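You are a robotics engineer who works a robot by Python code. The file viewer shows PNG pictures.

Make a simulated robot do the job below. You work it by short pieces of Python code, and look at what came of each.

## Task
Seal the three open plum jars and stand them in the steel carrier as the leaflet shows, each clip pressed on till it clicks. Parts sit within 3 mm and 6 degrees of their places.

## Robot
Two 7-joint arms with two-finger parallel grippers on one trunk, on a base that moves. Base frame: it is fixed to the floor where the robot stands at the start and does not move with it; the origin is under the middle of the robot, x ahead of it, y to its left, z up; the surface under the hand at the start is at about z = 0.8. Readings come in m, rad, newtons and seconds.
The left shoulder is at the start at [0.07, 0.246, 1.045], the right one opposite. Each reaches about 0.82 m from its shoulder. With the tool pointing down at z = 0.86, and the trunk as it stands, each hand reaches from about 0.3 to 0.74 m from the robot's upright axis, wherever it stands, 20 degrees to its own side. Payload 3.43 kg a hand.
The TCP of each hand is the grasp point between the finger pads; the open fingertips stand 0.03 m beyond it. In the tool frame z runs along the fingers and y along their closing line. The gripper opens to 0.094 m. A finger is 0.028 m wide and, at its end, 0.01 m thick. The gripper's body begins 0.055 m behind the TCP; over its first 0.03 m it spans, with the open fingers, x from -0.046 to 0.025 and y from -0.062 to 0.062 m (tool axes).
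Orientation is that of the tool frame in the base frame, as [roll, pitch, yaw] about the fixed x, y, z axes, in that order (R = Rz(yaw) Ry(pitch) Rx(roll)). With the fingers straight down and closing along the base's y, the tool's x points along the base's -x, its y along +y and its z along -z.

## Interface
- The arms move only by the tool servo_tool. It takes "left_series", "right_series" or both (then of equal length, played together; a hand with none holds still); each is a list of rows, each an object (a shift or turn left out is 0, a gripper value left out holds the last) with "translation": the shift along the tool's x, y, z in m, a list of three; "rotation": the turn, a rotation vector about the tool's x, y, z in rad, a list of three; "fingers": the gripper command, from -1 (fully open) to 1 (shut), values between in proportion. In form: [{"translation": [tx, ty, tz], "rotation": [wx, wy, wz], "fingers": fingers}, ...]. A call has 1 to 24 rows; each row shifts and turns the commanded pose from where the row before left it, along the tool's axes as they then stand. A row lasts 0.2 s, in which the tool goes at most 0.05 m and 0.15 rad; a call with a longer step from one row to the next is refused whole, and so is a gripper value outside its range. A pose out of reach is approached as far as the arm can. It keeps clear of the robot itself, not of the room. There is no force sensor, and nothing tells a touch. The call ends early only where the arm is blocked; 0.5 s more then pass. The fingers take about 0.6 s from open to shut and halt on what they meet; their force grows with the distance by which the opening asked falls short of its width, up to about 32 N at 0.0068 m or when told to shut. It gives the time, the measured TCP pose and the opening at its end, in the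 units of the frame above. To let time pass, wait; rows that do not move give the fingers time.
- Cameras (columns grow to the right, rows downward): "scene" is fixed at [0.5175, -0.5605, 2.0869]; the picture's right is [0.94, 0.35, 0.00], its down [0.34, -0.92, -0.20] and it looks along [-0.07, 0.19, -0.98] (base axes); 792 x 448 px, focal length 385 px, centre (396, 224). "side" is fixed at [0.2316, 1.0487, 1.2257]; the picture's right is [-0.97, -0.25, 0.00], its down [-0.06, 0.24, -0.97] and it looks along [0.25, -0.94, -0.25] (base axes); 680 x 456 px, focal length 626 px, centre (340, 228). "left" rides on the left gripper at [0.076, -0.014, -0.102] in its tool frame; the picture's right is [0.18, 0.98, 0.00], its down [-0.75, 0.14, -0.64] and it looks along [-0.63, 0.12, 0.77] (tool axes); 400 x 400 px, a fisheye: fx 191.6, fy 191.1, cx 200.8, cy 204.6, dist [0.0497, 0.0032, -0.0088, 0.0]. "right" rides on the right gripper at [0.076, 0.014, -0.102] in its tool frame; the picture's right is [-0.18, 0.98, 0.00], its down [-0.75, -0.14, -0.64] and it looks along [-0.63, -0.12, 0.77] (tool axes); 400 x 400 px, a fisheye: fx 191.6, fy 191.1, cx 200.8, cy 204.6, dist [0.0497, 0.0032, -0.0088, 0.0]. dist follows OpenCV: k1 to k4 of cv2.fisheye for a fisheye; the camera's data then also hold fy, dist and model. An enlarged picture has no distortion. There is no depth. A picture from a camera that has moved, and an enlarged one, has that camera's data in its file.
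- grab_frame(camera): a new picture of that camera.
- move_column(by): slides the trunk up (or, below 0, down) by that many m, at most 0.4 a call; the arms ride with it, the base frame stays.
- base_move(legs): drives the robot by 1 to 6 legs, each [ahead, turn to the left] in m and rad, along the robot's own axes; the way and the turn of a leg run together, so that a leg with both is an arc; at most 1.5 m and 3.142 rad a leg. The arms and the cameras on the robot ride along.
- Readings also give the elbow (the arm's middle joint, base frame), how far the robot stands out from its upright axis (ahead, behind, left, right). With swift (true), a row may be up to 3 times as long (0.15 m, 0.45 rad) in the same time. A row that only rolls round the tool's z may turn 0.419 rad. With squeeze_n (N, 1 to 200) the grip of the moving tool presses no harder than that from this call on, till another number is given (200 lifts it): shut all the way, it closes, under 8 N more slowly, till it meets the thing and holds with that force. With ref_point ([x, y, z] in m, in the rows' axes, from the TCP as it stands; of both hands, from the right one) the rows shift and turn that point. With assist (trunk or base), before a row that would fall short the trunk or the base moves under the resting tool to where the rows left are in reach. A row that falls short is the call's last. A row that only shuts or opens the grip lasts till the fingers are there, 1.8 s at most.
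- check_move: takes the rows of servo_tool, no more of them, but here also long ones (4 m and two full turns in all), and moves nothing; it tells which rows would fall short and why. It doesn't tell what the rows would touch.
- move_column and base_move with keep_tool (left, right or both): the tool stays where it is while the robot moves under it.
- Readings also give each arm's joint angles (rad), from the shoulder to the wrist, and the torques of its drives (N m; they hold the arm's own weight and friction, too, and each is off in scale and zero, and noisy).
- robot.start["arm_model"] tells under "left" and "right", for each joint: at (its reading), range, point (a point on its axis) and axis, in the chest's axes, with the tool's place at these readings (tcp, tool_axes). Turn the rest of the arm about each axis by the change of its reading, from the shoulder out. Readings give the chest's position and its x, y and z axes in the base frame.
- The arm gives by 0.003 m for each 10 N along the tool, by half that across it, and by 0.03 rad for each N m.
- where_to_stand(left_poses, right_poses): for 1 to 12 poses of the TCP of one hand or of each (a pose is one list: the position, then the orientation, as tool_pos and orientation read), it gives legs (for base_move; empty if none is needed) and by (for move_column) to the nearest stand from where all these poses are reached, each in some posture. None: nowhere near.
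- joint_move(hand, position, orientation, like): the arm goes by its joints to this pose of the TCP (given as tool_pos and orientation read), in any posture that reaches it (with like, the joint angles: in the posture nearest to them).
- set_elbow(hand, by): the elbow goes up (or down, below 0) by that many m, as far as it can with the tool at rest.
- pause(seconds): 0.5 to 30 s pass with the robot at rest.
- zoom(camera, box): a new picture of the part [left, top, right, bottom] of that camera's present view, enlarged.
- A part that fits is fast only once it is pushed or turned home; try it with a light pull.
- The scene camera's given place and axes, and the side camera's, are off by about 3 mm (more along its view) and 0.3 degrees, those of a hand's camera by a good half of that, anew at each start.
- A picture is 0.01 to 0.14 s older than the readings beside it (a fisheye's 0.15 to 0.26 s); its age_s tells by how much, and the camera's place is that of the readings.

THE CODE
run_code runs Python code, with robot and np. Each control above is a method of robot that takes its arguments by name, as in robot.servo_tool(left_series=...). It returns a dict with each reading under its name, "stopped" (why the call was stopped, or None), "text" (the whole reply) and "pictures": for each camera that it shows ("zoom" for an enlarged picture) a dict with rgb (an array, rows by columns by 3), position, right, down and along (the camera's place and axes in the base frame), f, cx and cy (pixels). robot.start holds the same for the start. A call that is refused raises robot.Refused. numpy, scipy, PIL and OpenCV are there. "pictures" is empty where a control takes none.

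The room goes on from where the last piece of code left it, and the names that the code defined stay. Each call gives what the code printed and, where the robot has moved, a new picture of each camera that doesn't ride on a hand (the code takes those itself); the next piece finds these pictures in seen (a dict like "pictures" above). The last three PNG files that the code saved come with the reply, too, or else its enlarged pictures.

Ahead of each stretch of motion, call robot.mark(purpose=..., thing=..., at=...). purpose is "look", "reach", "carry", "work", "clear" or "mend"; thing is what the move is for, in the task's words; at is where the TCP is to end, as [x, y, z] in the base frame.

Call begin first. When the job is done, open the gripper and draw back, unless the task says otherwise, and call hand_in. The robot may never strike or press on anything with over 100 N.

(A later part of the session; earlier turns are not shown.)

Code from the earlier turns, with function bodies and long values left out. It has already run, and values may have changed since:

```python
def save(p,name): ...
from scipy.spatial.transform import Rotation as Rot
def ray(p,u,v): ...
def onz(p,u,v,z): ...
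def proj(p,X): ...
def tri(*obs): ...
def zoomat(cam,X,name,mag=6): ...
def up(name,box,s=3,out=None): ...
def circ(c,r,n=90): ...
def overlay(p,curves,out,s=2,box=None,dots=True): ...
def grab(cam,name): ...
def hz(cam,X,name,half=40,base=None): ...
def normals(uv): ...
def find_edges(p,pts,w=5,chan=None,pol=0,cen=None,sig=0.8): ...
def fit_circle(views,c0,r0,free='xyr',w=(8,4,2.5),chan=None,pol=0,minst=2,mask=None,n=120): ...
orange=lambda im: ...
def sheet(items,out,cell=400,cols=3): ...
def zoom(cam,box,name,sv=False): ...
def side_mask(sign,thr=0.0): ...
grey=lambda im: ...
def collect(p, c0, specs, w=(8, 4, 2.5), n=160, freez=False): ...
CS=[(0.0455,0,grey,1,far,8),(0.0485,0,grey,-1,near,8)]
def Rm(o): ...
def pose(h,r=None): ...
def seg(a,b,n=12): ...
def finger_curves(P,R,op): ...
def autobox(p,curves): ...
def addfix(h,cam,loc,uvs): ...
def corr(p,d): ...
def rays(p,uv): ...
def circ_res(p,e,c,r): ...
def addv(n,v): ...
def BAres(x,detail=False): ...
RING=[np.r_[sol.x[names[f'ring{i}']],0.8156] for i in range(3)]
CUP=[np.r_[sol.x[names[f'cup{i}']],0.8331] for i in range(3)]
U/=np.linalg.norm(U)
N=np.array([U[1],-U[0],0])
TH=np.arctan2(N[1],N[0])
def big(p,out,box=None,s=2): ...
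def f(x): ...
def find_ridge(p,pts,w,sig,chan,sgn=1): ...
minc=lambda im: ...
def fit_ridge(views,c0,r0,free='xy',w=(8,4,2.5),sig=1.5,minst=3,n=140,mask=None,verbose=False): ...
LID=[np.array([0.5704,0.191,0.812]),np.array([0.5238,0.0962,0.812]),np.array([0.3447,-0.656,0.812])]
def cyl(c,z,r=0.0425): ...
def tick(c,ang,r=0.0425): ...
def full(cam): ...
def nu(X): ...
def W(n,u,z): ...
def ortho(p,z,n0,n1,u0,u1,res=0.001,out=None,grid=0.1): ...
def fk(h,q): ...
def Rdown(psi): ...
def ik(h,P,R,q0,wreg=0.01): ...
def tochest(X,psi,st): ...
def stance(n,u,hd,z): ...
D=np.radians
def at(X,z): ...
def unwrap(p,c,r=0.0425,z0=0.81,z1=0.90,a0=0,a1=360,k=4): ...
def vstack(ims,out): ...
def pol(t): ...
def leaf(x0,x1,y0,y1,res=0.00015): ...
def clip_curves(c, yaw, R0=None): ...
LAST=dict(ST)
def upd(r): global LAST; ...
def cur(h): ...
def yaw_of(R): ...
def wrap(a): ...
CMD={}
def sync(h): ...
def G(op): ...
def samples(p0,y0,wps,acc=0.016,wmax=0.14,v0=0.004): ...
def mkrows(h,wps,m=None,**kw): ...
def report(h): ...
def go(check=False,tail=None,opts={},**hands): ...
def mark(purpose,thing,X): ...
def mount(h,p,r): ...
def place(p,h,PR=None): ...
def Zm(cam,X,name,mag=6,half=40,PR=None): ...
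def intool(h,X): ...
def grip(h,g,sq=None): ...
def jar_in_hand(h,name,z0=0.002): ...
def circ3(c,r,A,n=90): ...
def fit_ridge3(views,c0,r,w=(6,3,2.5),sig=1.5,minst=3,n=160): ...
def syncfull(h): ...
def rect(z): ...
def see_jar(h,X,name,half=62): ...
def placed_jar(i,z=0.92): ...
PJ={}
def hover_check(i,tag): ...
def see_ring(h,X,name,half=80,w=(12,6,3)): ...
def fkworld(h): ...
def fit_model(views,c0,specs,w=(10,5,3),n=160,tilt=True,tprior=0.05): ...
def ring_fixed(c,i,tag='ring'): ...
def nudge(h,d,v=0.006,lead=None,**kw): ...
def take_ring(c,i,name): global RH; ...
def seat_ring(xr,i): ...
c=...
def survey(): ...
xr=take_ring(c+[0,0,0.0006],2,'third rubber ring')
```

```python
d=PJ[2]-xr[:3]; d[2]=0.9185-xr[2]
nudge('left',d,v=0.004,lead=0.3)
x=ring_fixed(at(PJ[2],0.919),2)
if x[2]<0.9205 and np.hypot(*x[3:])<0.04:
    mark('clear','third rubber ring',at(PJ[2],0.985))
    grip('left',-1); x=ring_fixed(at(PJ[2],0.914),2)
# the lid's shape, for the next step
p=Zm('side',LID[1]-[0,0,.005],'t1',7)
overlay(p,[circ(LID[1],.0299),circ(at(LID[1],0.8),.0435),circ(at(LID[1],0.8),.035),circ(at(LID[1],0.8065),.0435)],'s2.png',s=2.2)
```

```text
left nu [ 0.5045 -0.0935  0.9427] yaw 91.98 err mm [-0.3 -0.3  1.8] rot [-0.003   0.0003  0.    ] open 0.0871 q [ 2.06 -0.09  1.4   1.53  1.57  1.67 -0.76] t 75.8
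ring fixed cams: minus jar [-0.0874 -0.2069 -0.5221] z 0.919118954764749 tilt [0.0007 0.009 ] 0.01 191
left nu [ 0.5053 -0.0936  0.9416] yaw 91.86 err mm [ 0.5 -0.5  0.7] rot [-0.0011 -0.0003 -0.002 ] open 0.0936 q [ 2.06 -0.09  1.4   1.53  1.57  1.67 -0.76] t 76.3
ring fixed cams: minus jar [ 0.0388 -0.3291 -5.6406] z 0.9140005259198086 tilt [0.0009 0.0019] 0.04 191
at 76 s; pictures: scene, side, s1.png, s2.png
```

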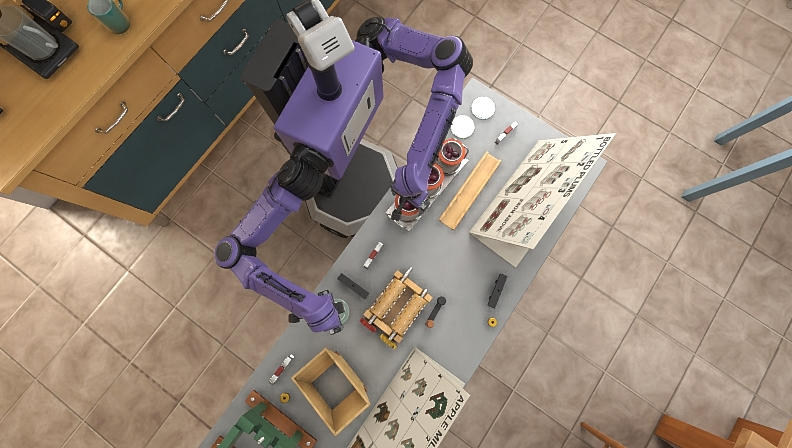

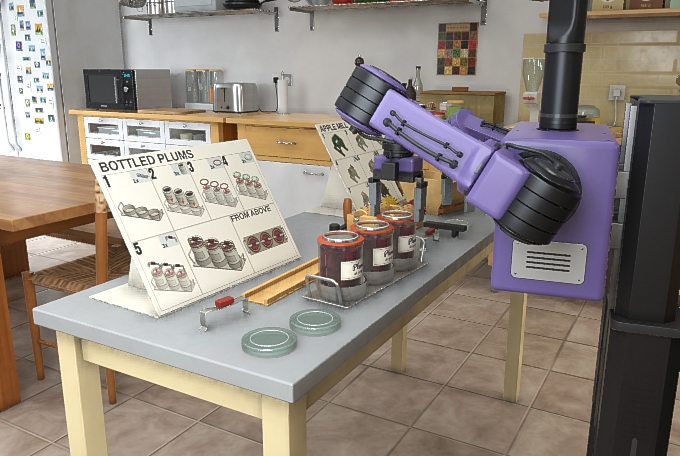

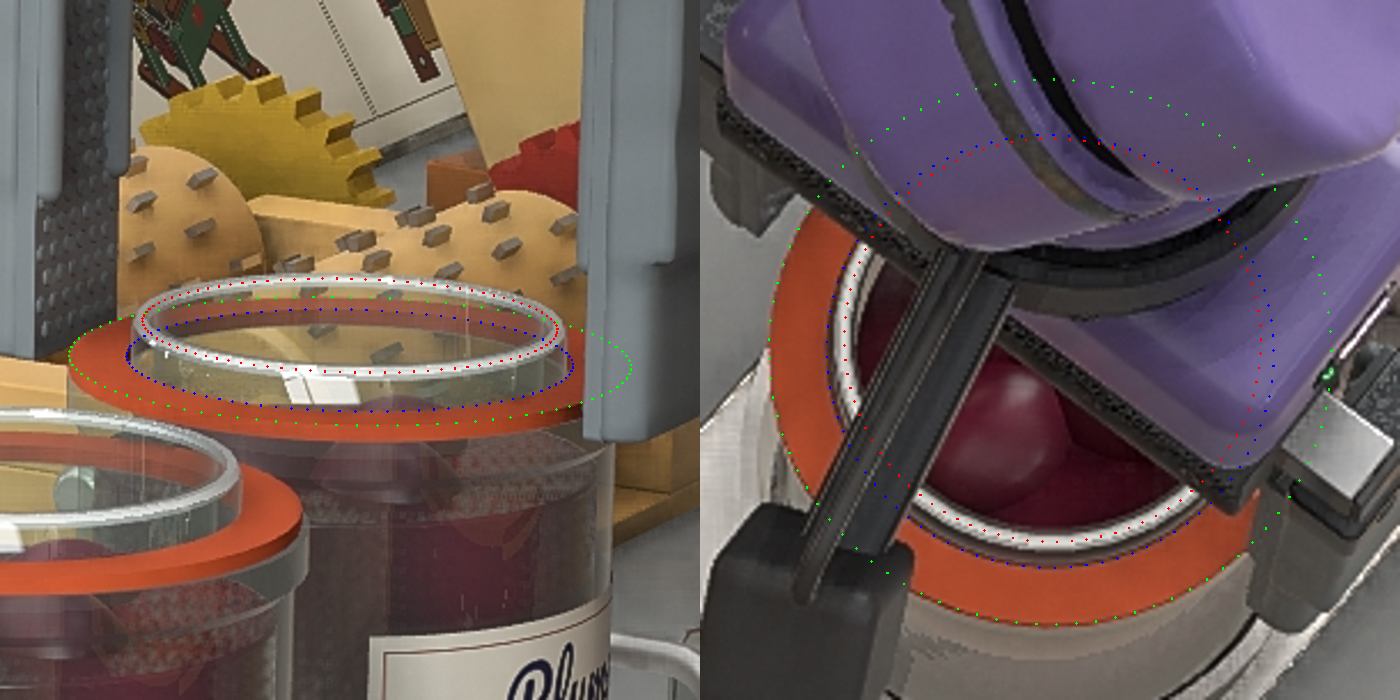

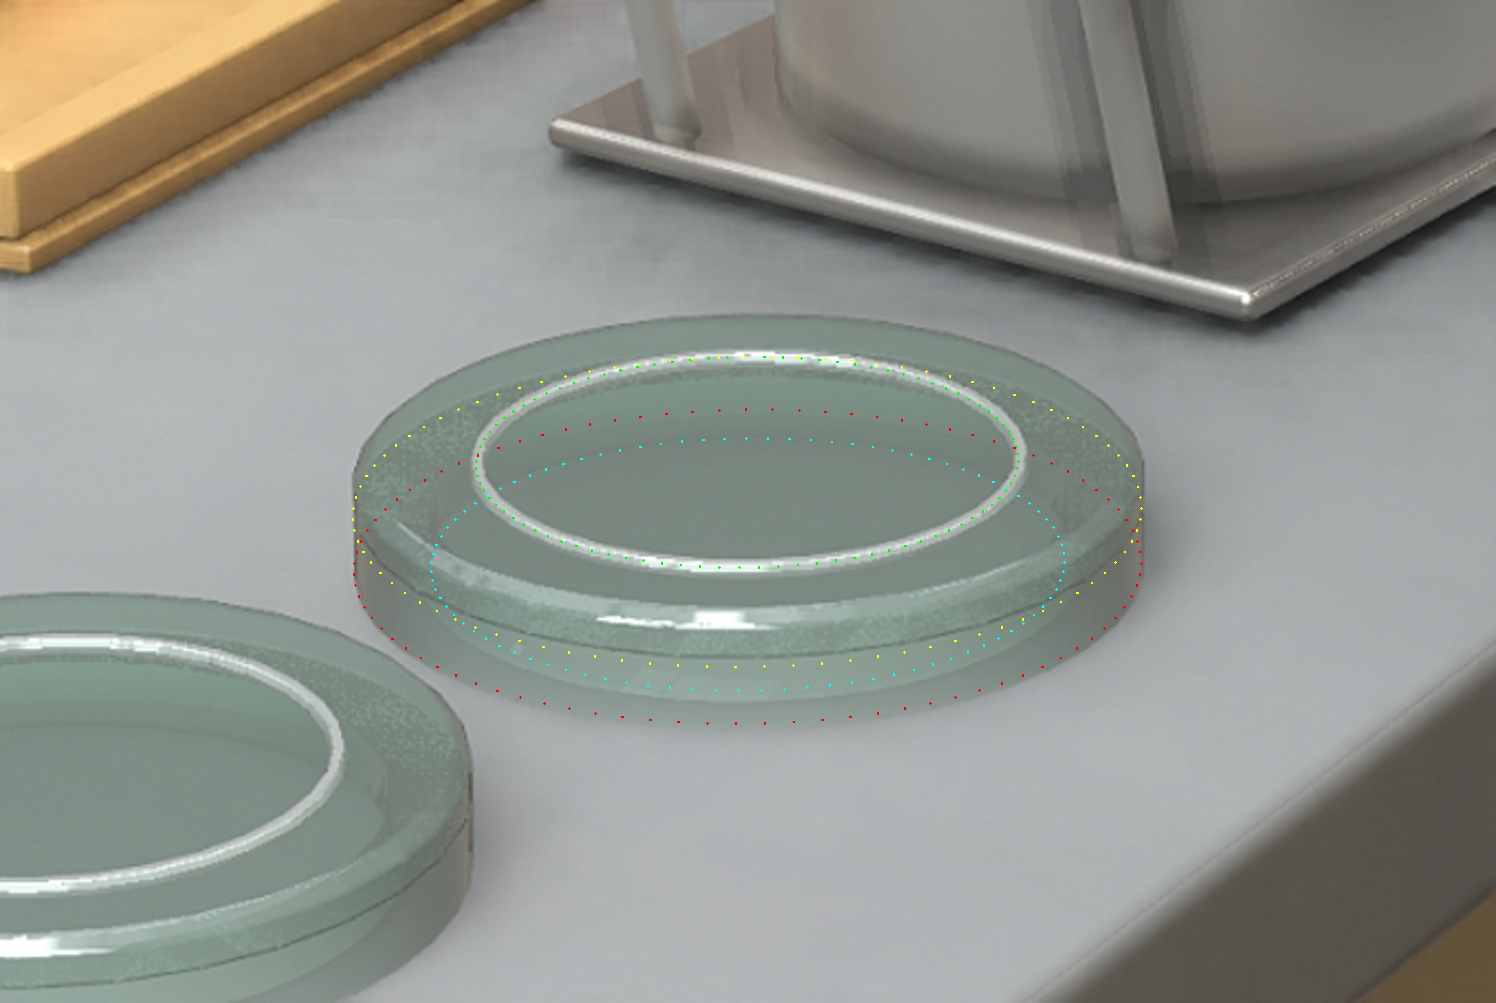

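```python
def see_lid(h,X,name,half=70,w=(12,6,3)):
    p=Zm(h,X,name,half=half); x=fit_ridge([p],X,0.0299,'xyz',sig=1.5,w=w); print('lid seen',nu(x[0][:3]-X)*1e3,x[1:],'in tool',intool(h,x[0][:3])*1e3); return x[0][:3],p
mark('reach','first glass lid',at(LID[1],0.833))
sync('left'); P0=CMD['left'][0]
w=[dict(p=at(P0,0.99),v=0.03,r=0.025),dict(p=at(LID[1],0.99),yaw=55,r=0.04),dict(p=at(LID[1],0.868),v=0.03)]
go(check=True,left=w)
r=go(left=w)
c,p=see_lid('left',LID[1],'v28'); cR,p2=see_lid('right',LID[2],'v29')
for i in range(3): PJ[i],q,t=placed_jar(i)
sheet([(p,[circ(c,.0299),circ(c-[0,0,.003],.044)],(0,0,400,400)),(p2,[circ(cR,.0299),circ(cR-[0,0,.003],.044)],(0,0,400,400))],'s1.png',cell=600)
```

```text
15 rows
every row is in reach
left nu [0.4616 0.264  0.8676] yaw 55.19 err mm [-0.5 -0.8 -0.4] rot [-0.0046  0.0053  0.0034] open 0.0936 q [ 2.14  1.05  1.    2.18  1.28  1.62 -1.88] t 79.9
lid seen [-0.6449 -0.0459 -0.6782] (0.0, 140) in tool [-0.9069  0.614  56.2729]
lid seen [ 0.5533 -0.0116 -0.4702] (0.01, 140) in tool [ 1.0911 -3.2975 71.8566]
placed 0 (array([ 0.5181, -0.0529,  0.9196,  0.0323]), 0.25, 223) [ 1.8777  0.2454 86.5038]
placed 1 (array([ 0.4782, -0.1538,  0.9197,  0.0323]), 0.24, 261) [-2.1587 -0.1561 86.5653]
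placed 2 (array([ 0.4455, -0.2568,  0.9196,  0.0323]), 0.0, 185) [ 1.1221 -0.2441 86.4991]
at 80 s; pictures: scene, side, s1.png
```

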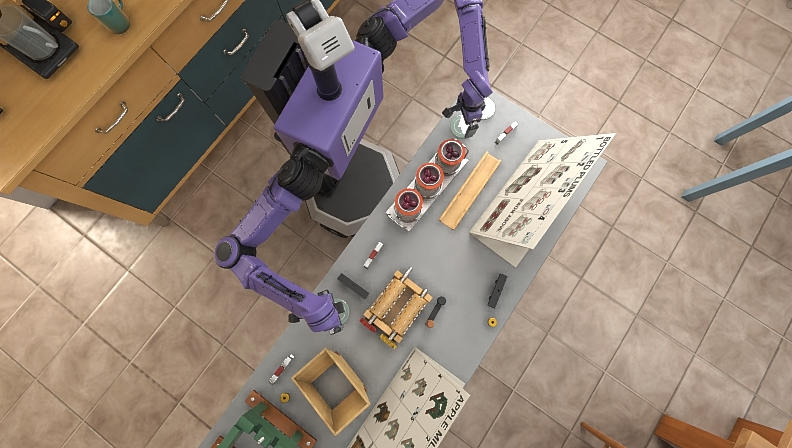

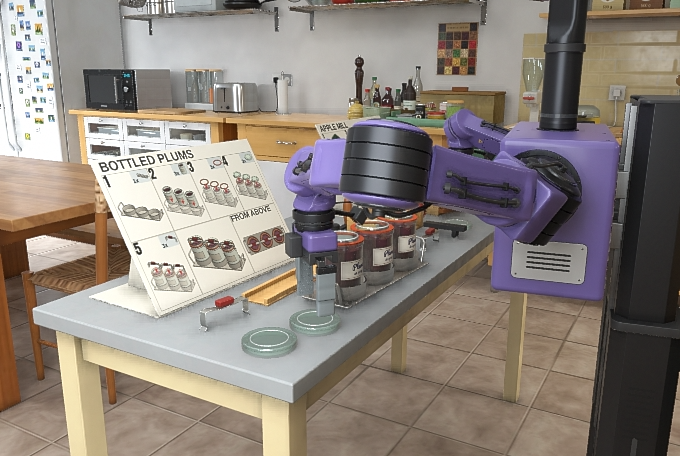

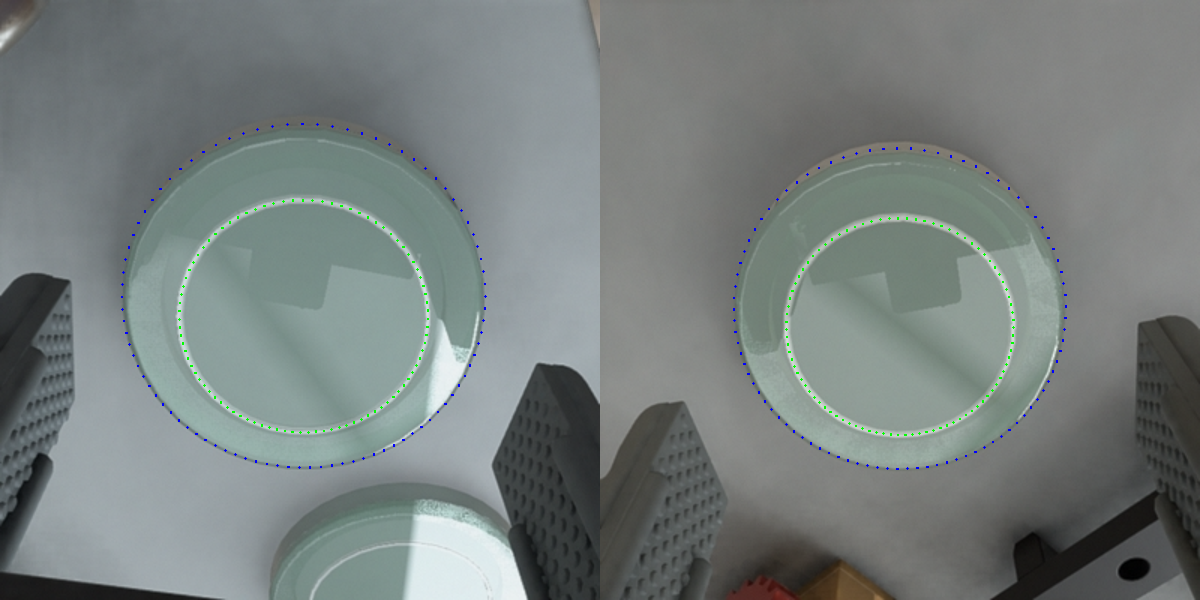

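```python
sync('left');sync('right')
mark('reach','glass lids',at(LID[1],0.833))
r=go(left=[dict(p=at(c,c[2]+0.045),yaw=55,v=0.012,r=0.005),dict(p=at(c,c[2]+0.0215),v=0.012)],right=[dict(p=at(cR,cR[2]+0.05),yaw=60,v=0.014,r=0.005),dict(p=at(cR,cR[2]+0.0215),v=0.012)],acc=0.007,v0=0.003)
c,p=see_lid('left',c,'v30',half=85); cR,p2=see_lid('right',cR,'v31',half=85)
tl,tr=intool('left',c),intool('right',cR)
if all(abs(t[0])<0.0025 and abs(t[1])<0.0025 and 0.018<t[2]<0.0245 for t in(tl,tr)):
    r=upd(robot.servo_tool(left_series=[{'fingers':1}],right_series=[{'fingers':1}],squeeze_n=14)); report('left');report('right')
    c,p=see_lid('left',c,'v32',half=85); cR,p2=see_lid('right',cR,'v33',half=85)
LH={'left':intool('left',c),'right':intool('right',cR)}
sheet([(p,[circ(c,.0299),circ(c-[0,0,.003],.044)],(0,0,400,400)),(p2,[circ(cR,.0299),circ(cR-[0,0,.003],.044)],(0,0,400,400))],'s1.png',cell=600)
```

```text
left nu [0.4623 0.2655 0.832 ] yaw 54.85 err mm [ 0.8  0.7 -0.8] rot [-0.0027 -0.0007 -0.0026] open 0.0936 q [ 2.07  1.04  0.96  2.18  1.23  1.54 -1.84] t 81.7
right nu [ 0.5435 -0.5038  0.8343] yaw 59.89 err mm [-0.1  0.4  1.3] rot [ 0.0059 -0.0029 -0.0019] open 0.0939 q [ 2.28  2.15  1.07  2.04 -1.   -2.31  0.01] t 81.7
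lid seen [ 0.0827  0.1347 -0.0776] (0.02, 134) in tool [ 0.9041  0.3077 20.756 ]
lid seen [-0.5899 -0.3715  0.1603] (0.01, 140) in tool [ 0.9956 -0.0466 22.6043]
left nu [0.4623 0.2654 0.8319] yaw 54.85 err mm [ 0.9  0.7 -0.9] rot [-0.0027 -0.0007 -0.0026] open 0.0861 q [ 2.07  1.04  0.96  2.18  1.23  1.54 -1.83] t 82.5
right nu [ 0.5436 -0.5039  0.8346] yaw 59.89 err mm [-0.   0.3  1.6] rot [ 0.0066 -0.0022 -0.0019] open 0.0857 q [ 2.27  2.15  1.07  2.04 -1.   -2.32  0.01] t 82.5
lid seen [ 0.0767 -0.0727  0.0868] (0.02, 137) in tool [ 0.8616  0.2842 20.5693]
lid seen [0.0927 0.2815 1.4083] (0.03, 140) in tool [ 0.71    0.1368 21.4984]
at 83 s; pictures: scene, side, s1.png
```

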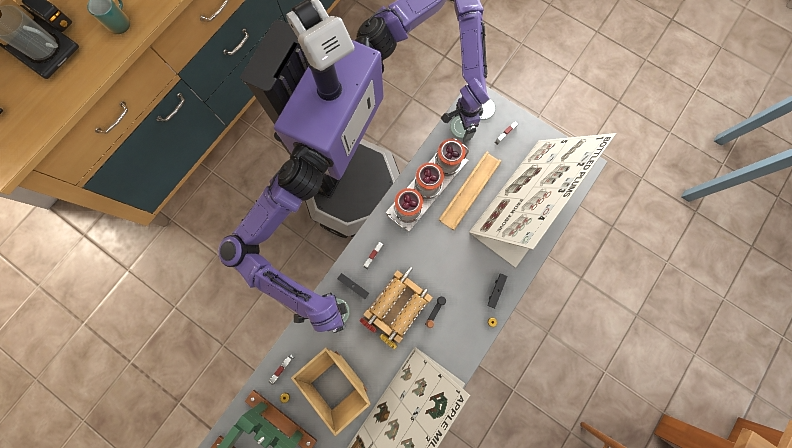

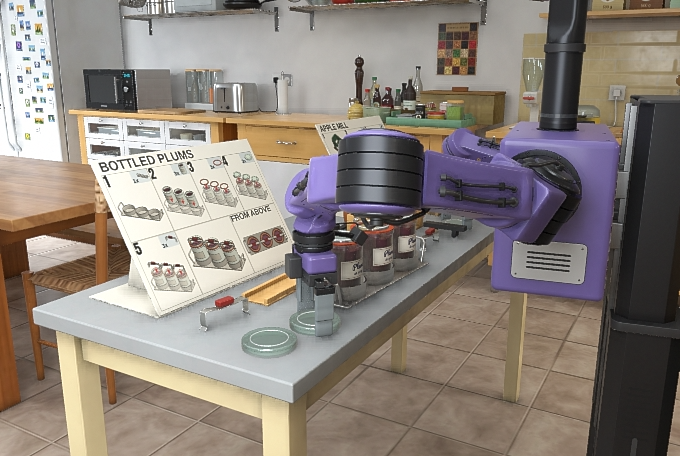

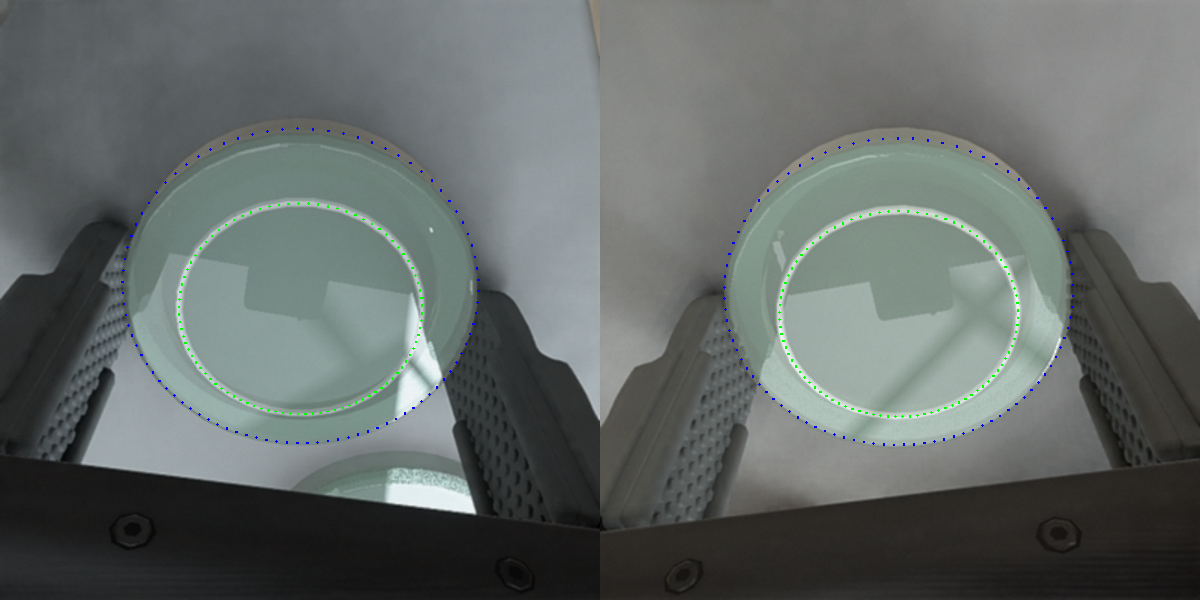

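```python
def lid_fixed(c,i,w=(14,7,3)):
    q=Zm('side',c,'t1',6); t=Zm('scene',c,'t3',6)
    x,m,n=fit_ridge3([q,t],c,0.0299,w=w,sig=1.2); print('lid fixed cams: minus jar',nu(x[:3]-PJ[i])*1e3,'z',x[2],'tilt',x[3:],m,n)
    A=Rot.from_rotvec([x[3],x[4],0]).as_matrix()
    sheet([(v,[circ3(x[:3],.0299,A),circ3(x[:3]-A[:,2]*.013,.044,A),circ(PJ[i],.0323)]) for v in(q,t)],'s1.png',cell=700); return x
def carry_lid(h,i,yaw,name):
    mark('carry',name,at(PJ[i],0.948))
    sync(h); P0=CMD[h][0]; tg=PJ[i]-Rdown(TH+D(yaw))@LH[h]
    w=[dict(p=at(P0,0.995),v=0.04,r=0.04),dict(p=at(tg,0.995),yaw=yaw,v=0.045,r=0.02),dict(p=at(tg,0.9385+LH[h][2]),yaw=yaw,v=0.012)]
    go(check=True,**{h:w},acc=0.014)
    r=go(**{h:w},acc=0.014)
    P,R=cur(h); c,p=see_lid(h,P+R@LH[h],'v34',half=85,w=(6,3)); print('hand: lid minus jar',nu(c-PJ[i])*1e3)
    sheet([(p,[circ(c,.0299),circ(PJ[i],.0323)],(0,0,400,400))],'s2.png',cell=600)
    return lid_fixed(c,i)
xl=carry_lid('left',1,85,'first glass lid')
```

```text
15 rows
every row is in reach
left nu [0.5011 0.0152 0.9599] yaw 85.22 err mm [-1.4  0.5  0.8] rot [-0.0016  0.0014  0.0038] open 0.0861 q [ 2.11  0.26  1.36  1.8   1.56  1.69 -0.98] t 86.1
lid seen [ 0.064   0.1642 -0.0306] (0.21, 138) in tool [ 0.6926  0.2341 20.5995]
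hand: lid minus jar [-1.3496  0.6222 19.6367]
lid fixed cams: minus jar [ 0.9822 -0.1618 19.9574] z 0.9396227464358745 tilt [0.0023 0.003 ] 0.2 223
at 86 s; pictures: scene, side, s2.png, s1.png
```

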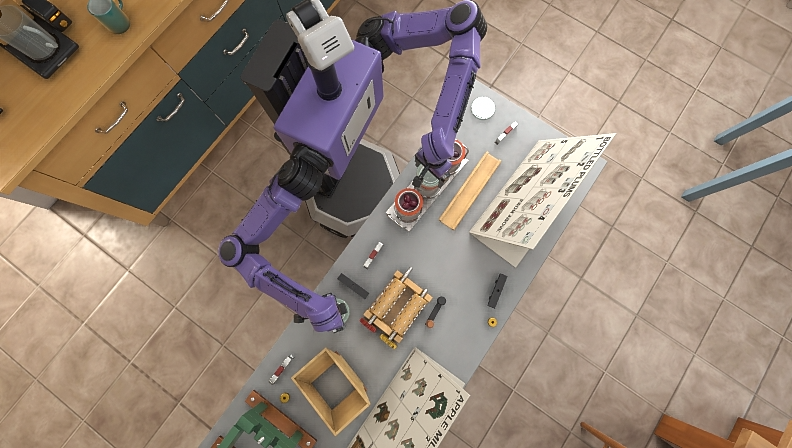

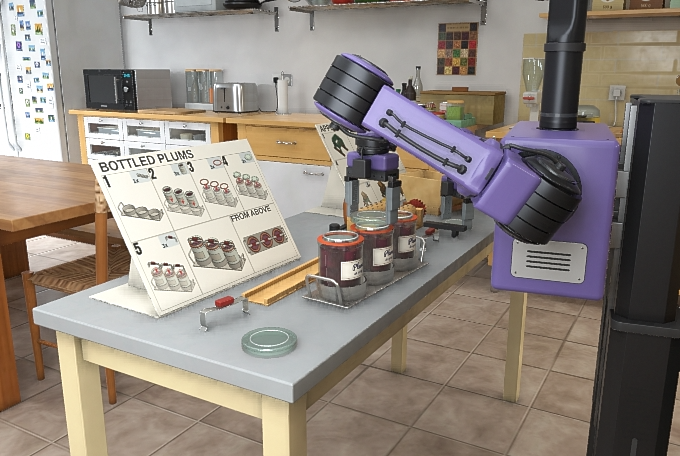

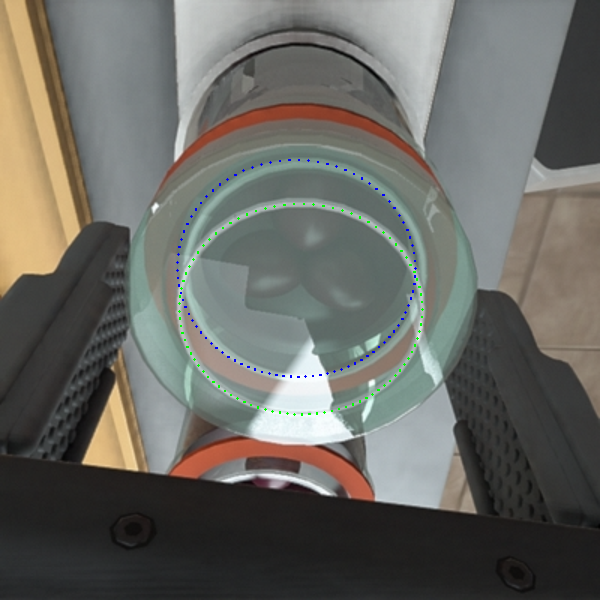

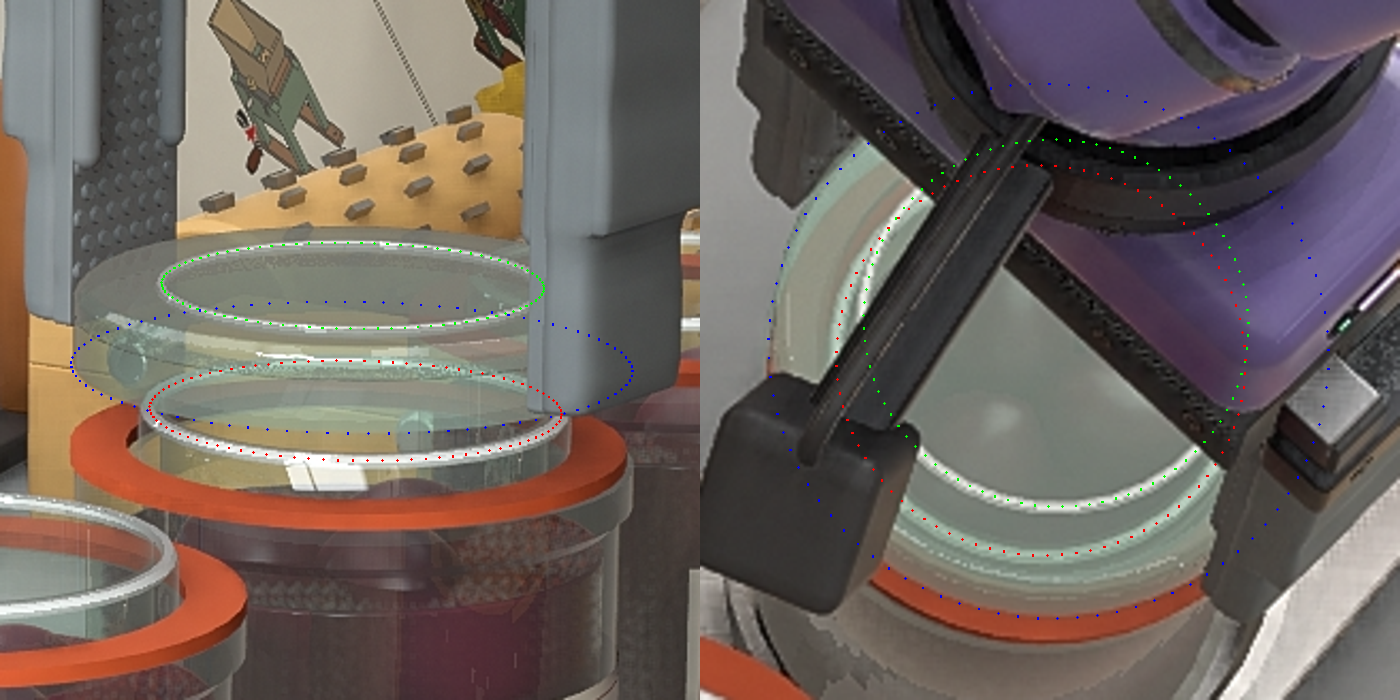

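```python
d=PJ[1]-xl[:3]+N*0.0001; d[2]=0.9245-xl[2]
nudge('left',d,v=0.004,lead=0.2); print(LAST['left_joint torques'])
xl=lid_fixed(at(PJ[1],0.927),1,w=(10,5,3))
P,R=cur('left'); c,p=see_lid('left',P+R@LH['left'],'v35',half=85,w=(6,3))
print('lid minus cup',nu(xl[:3]-CUP[1])*1e3)
```

```text
left nu [0.5003 0.0153 0.9467] yaw 85.16 err mm [ 0.1 -0.   1.9] rot [-0.0025 -0.0006 -0.001 ] open 0.0861 q [ 2.09  0.26  1.35  1.82  1.54  1.66 -0.95] t 87.3
[10.55, 1.8, 5.57, -3.44, 0.05, 0.03, 0.0]
lid fixed cams: minus jar [-0.8584  0.306   7.0753] z 0.926740671357498 tilt [0.001  0.0013] 0.2 225
lid seen [0.08   0.1501 0.0794] (0.22, 138) in tool [ 0.7054  0.217  20.4897]
lid minus cup [-3.017   0.1499 93.6407]
at 87 s; pictures: scene, side, s1.png
```

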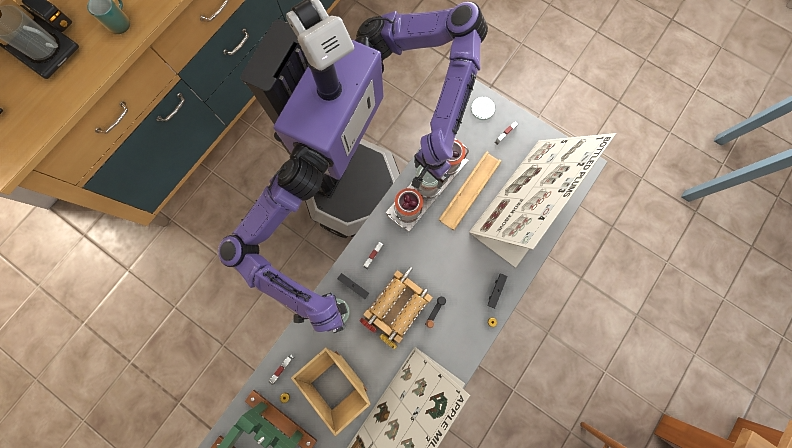

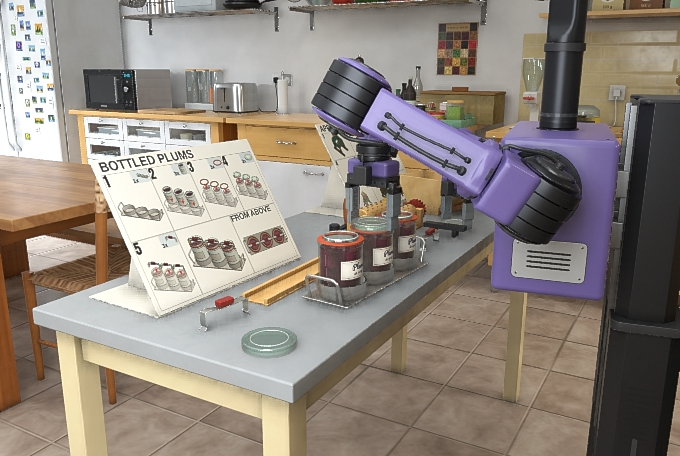

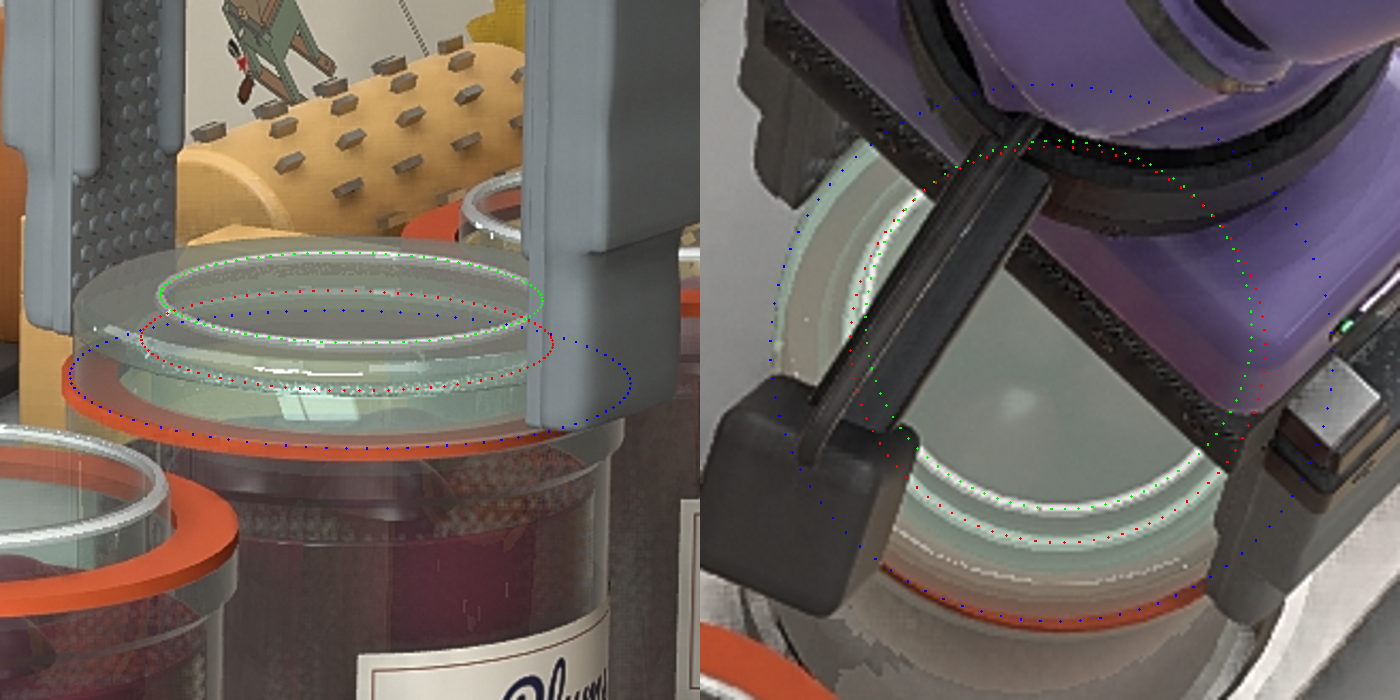

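```python
mark('mend','middle plum jar',at(CUP[1],0.947))
nudge('left',N*0.0035,v=0.0015); print(LAST['left_joint torques'])
xl=lid_fixed(at(CUP[1],0.927),1,w=(12,6,3)); print('lid minus cup',nu(xl[:3]-CUP[1])*1e3)
q=Zm('side',at(CUP[1],0.88),'t1',5.5)
sheet([(q,[circ(at(CUP[1],z),.042) for z in(0.84,0.87,0.9)]+[circ(at(CUP[1],.9116),.044),circ(CUP[1],.0485)])],'s2.png',cell=900)
```

```text
left nu [0.5024 0.0149 0.9462] yaw 85.22 err mm [-1.4 -0.4 -0.5] rot [-0.0025 -0.0006  0.001 ] open 0.0861 q [ 2.09  0.25  1.35  1.8   1.54  1.66 -0.96] t 88.2
[10.83, 2.4, 5.26, -4.18, -0.39, -0.26, 0.02]
lid fixed cams: minus jar [1.8136 0.2097 7.1095] z 0.9267748341551085 tilt [0.0011 0.0015] 0.21 229
lid minus cup [-0.345   0.0536 93.6748]
at 88 s; pictures: scene, side, s1.png, s2.png
```

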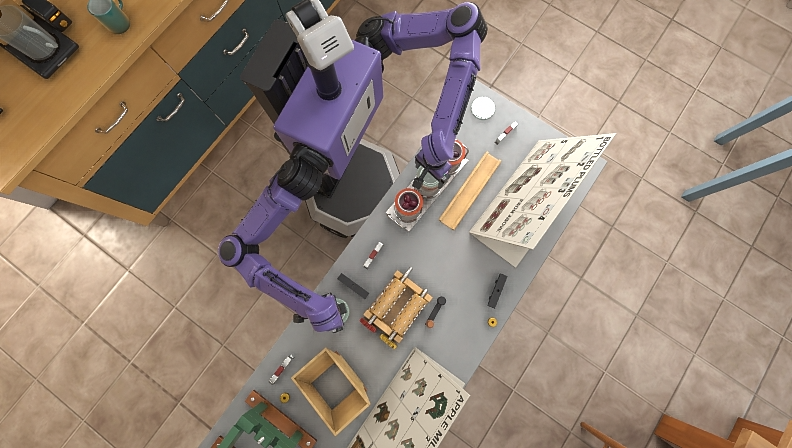

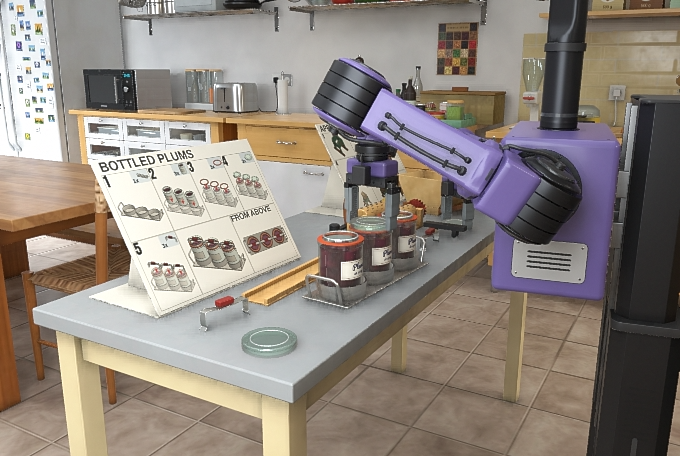

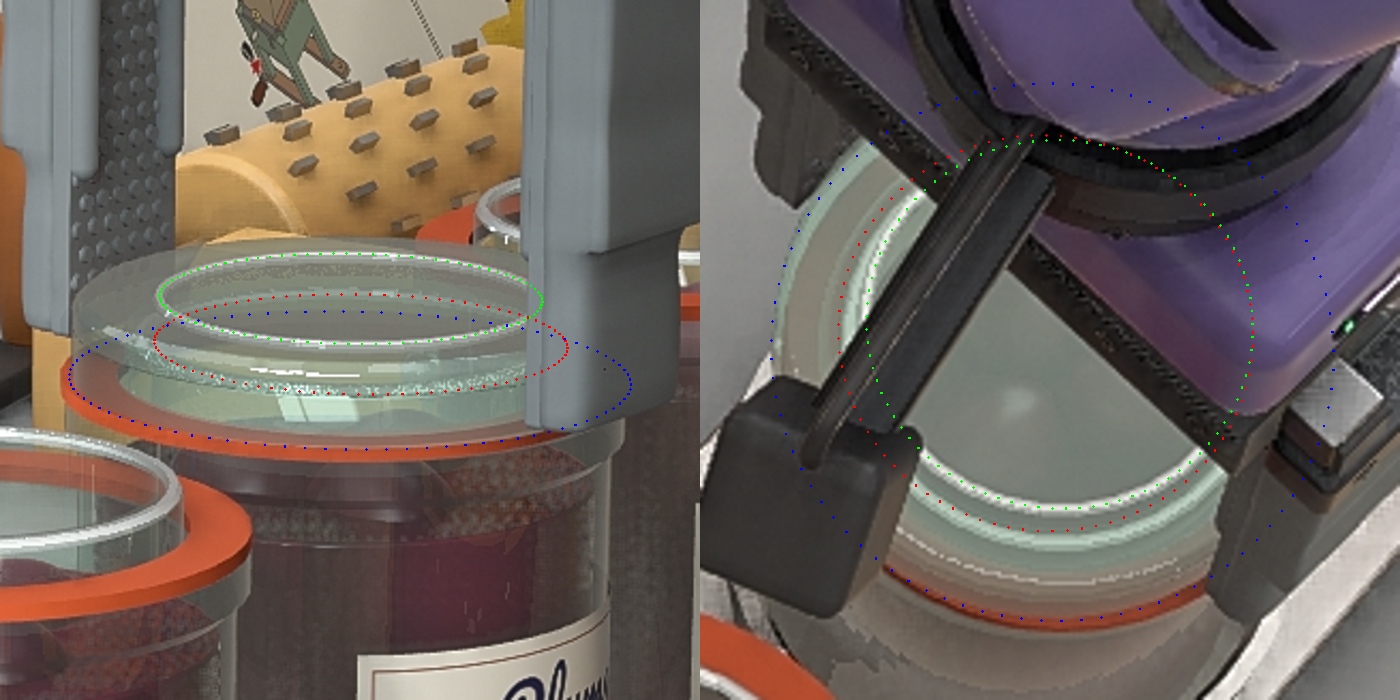

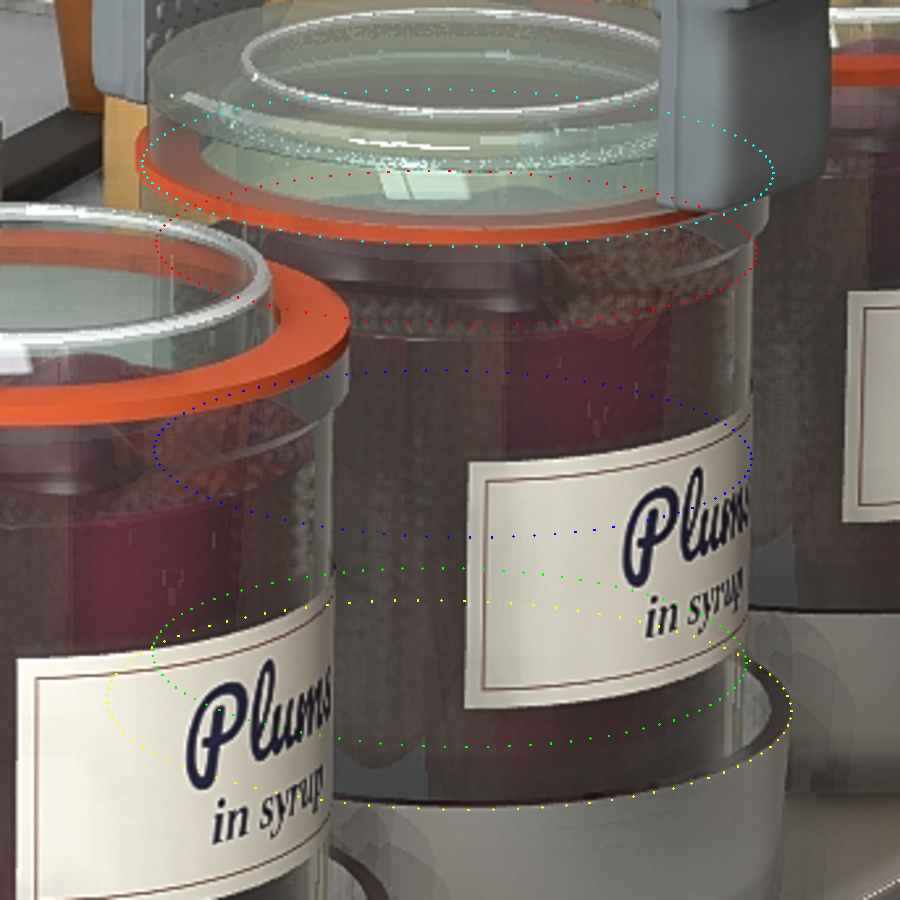

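```python
PJ[1]=at(CUP[1]+N*0.0005-U*0.0002,0.9196); PL={1:xl[:3].copy()}
mark('clear','first glass lid',at(CUP[1],0.99))
grip('left',-1)
sync('left');sync('right'); P0=CMD['left'][0]; Q0=CMD['right'][0]
mark('carry','second glass lid',at(PJ[2],0.948))
tg=PJ[2]-Rdown(TH+D(80))@LH['right']
wl=[dict(p=at(P0,0.995),v=0.03,r=0.025),dict(p=at(LID[0],0.99),yaw=75,r=0.05),dict(p=at(LID[0],0.868),v=0.03)]
wr=[dict(p=at(Q0,0.995),v=0.04,r=0.06),dict(p=at(tg,0.995),yaw=80,v=0.045,r=0.02),dict(p=at(tg,0.9385+LH['right'][2]),yaw=80,v=0.012)]
go(check=True,left=wl,right=wr,acc=0.014)
r=go(left=wl,right=wr,acc=0.014); print(nu(np.array(LAST['right_elbow'])))
P,R=cur('right'); cR,p=see_lid('right',P+R@LH['right'],'v36',half=85,w=(6,3)); print('hand: lid minus jar',nu(cR-PJ[2])*1e3)
x1=lid_fixed(PL[1],1); PL[1]=x1[:3]
c,p2=see_lid('left',LID[0],'v37')
sheet([(p,[circ(cR,.0299),circ(PJ[2],.0323)],(0,0,400,400)),(p2,[circ(c,.0299)],(0,0,400,400))],'s2.png',cell=600)
xl=lid_fixed(cR,2)
```

```text
left nu [0.5048 0.0162 0.9441] yaw 85.22 err mm [ 1.   0.8 -2.6] rot [-0.0025 -0.0006  0.001 ] open 0.0939 q [ 2.09  0.25  1.34  1.8   1.54  1.66 -0.96] t 88.9
18 rows
every row is in reach
left nu [0.4763 0.3695 0.8688] yaw 74.85 err mm [ 1.8 -0.2  0.8] rot [-0.0005  0.0011 -0.0027] open 0.0939 q [ 2.24  1.2   0.86  2.01  1.23  1.69 -1.89] t 93.0
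right nu [ 0.5029 -0.0939  0.9598] yaw 80.12 err mm [-2.8 -0.4 -0.2] rot [ 0.0043 -0.0006  0.002 ] open 0.0857 q [ 1.66  0.9   1.83  2.24 -0.52 -2.24  1.03] t 93.0
[ 0.4936 -0.4203  1.069 ]
lid seen [ 0.0462 -0.0553  0.1326] (0.06, 140) in tool [ 0.7561  0.0821 21.3655]
hand: lid minus jar [-2.8181 -0.4103 18.8326]
lid fixed cams: minus jar [-0.341   0.1169  7.4025] z 0.9270024568756529 tilt [-0.0024  0.0046] 0.2 228
lid seen [-0.4588 -0.0968 -0.4646] (0.12, 112) in tool [ 0.405   2.1551 57.2663]
lid fixed cams: minus jar [10.6735 -7.5075 56.3568] z 0.9759558785149384 tilt [-0.2843 -0.4497] 0.61 71
at 93 s; pictures: scene, side, s2.png, s1.png
```

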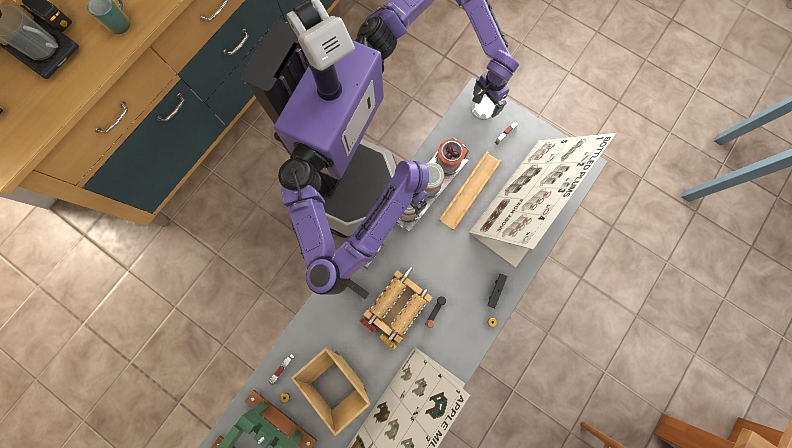

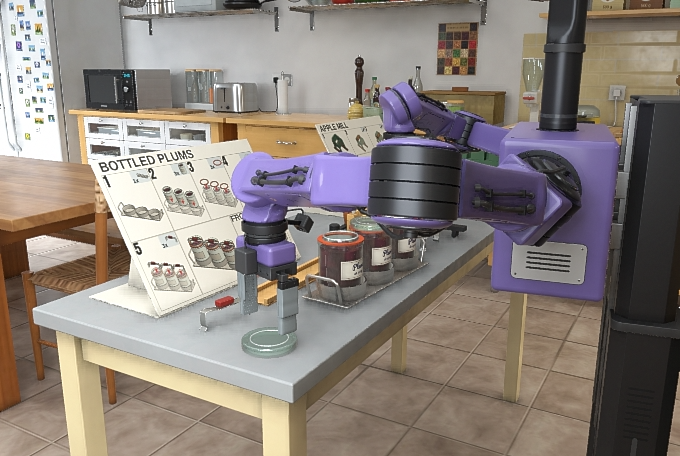

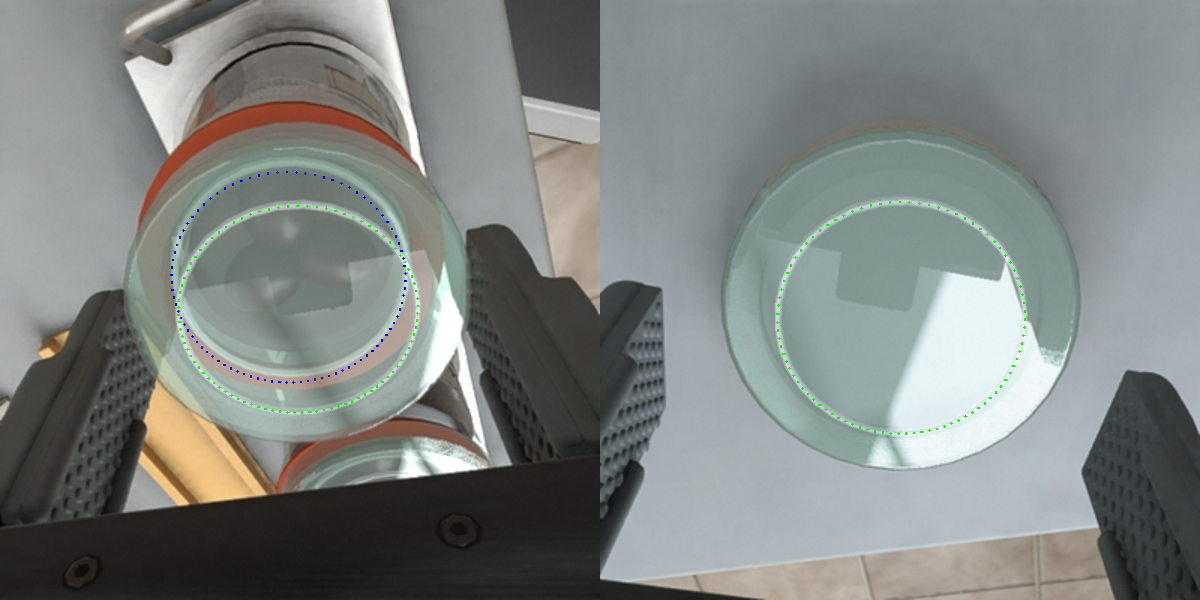

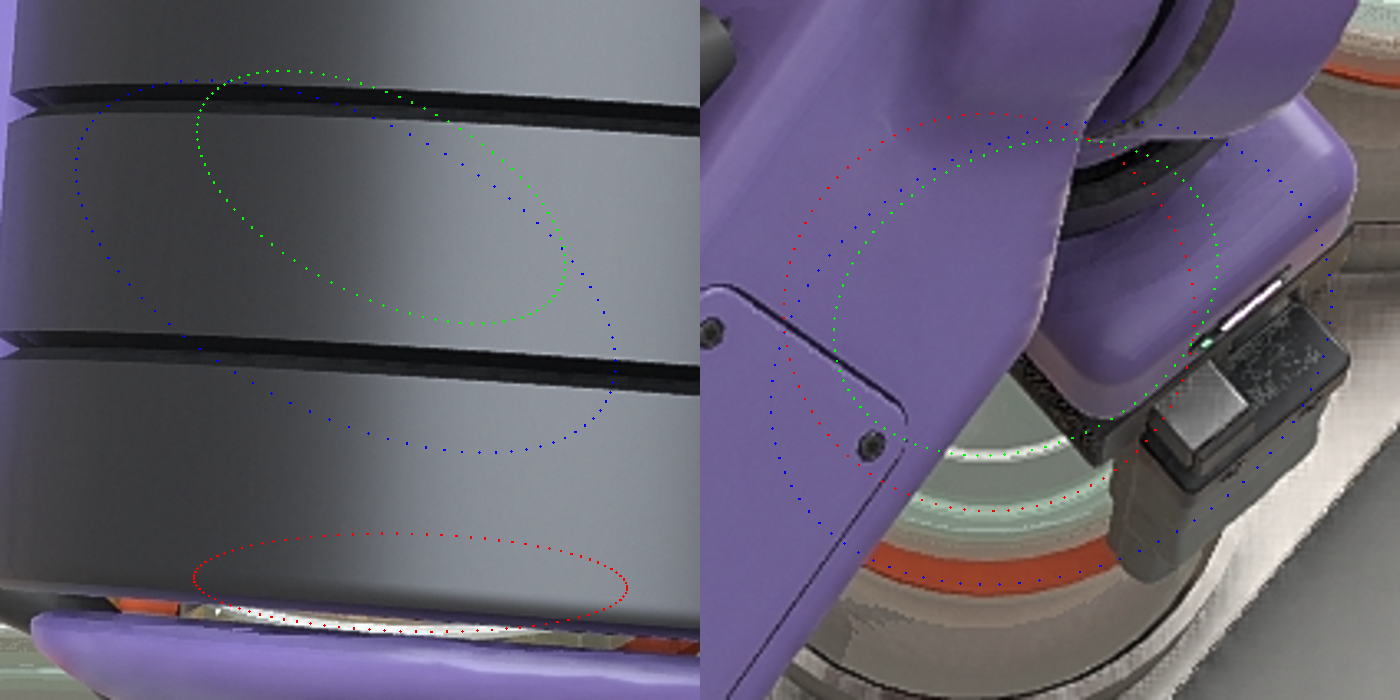

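```python
p=Zm('right',PJ[2],'v38',half=75)
X0=PJ[2]-U*0.002
xj=fit_ridge([p],X0,0.0323,'xyz',sig=2.5,w=(8,4,3),minst=1.5); print(xj,'jar seen minus known',nu(xj[0][:3]-PJ[2])*1e3,'lid-jar',nu(cR-xj[0][:3])*1e3)
x3=fit_ridge3([p],xj[0][:3],0.0323,sig=2.5,minst=1.5); print(x3)
lc=fit_ridge3([p],cR,0.0299); print('lid',lc,nu(lc[0][:3]-xj[0][:3])*1e3)
j=xj[0][:3]
sheet([(p,[circ(lc[0][:3],.0299),circ(j,.0323),circ(j-[0,0,.0056],.0438),circ(CUP[2]+j-PJ[2],.0454)],(0,0,400,400))],'s1.png',cell=1000)
t=Zm('scene',cR,'t3',6)
sheet([(t,[circ(PJ[2]+lc[0][:3]-j,.0299),circ(PJ[2],.0323),circ(PJ[2]-[0,0,.0056],.0438)])],'s2.png',cell=800)
```

```text
(array([ 0.444 , -0.2575,  0.9173,  0.0323]), 0.01, 134) jar seen minus known [-1.1709 -1.1941 -2.2523] lid-jar [-1.6471  0.7838 21.085 ]
(array([ 0.444 , -0.2575,  0.9173,  0.0023,  0.0002]), 0.23, 152)
lid (array([ 0.4427, -0.2562,  0.9384, -0.0002,  0.0012]), 0.01, 160) [-1.6595  0.8174 21.0861]
at 93 s; pictures: s1.png, s2.png
```

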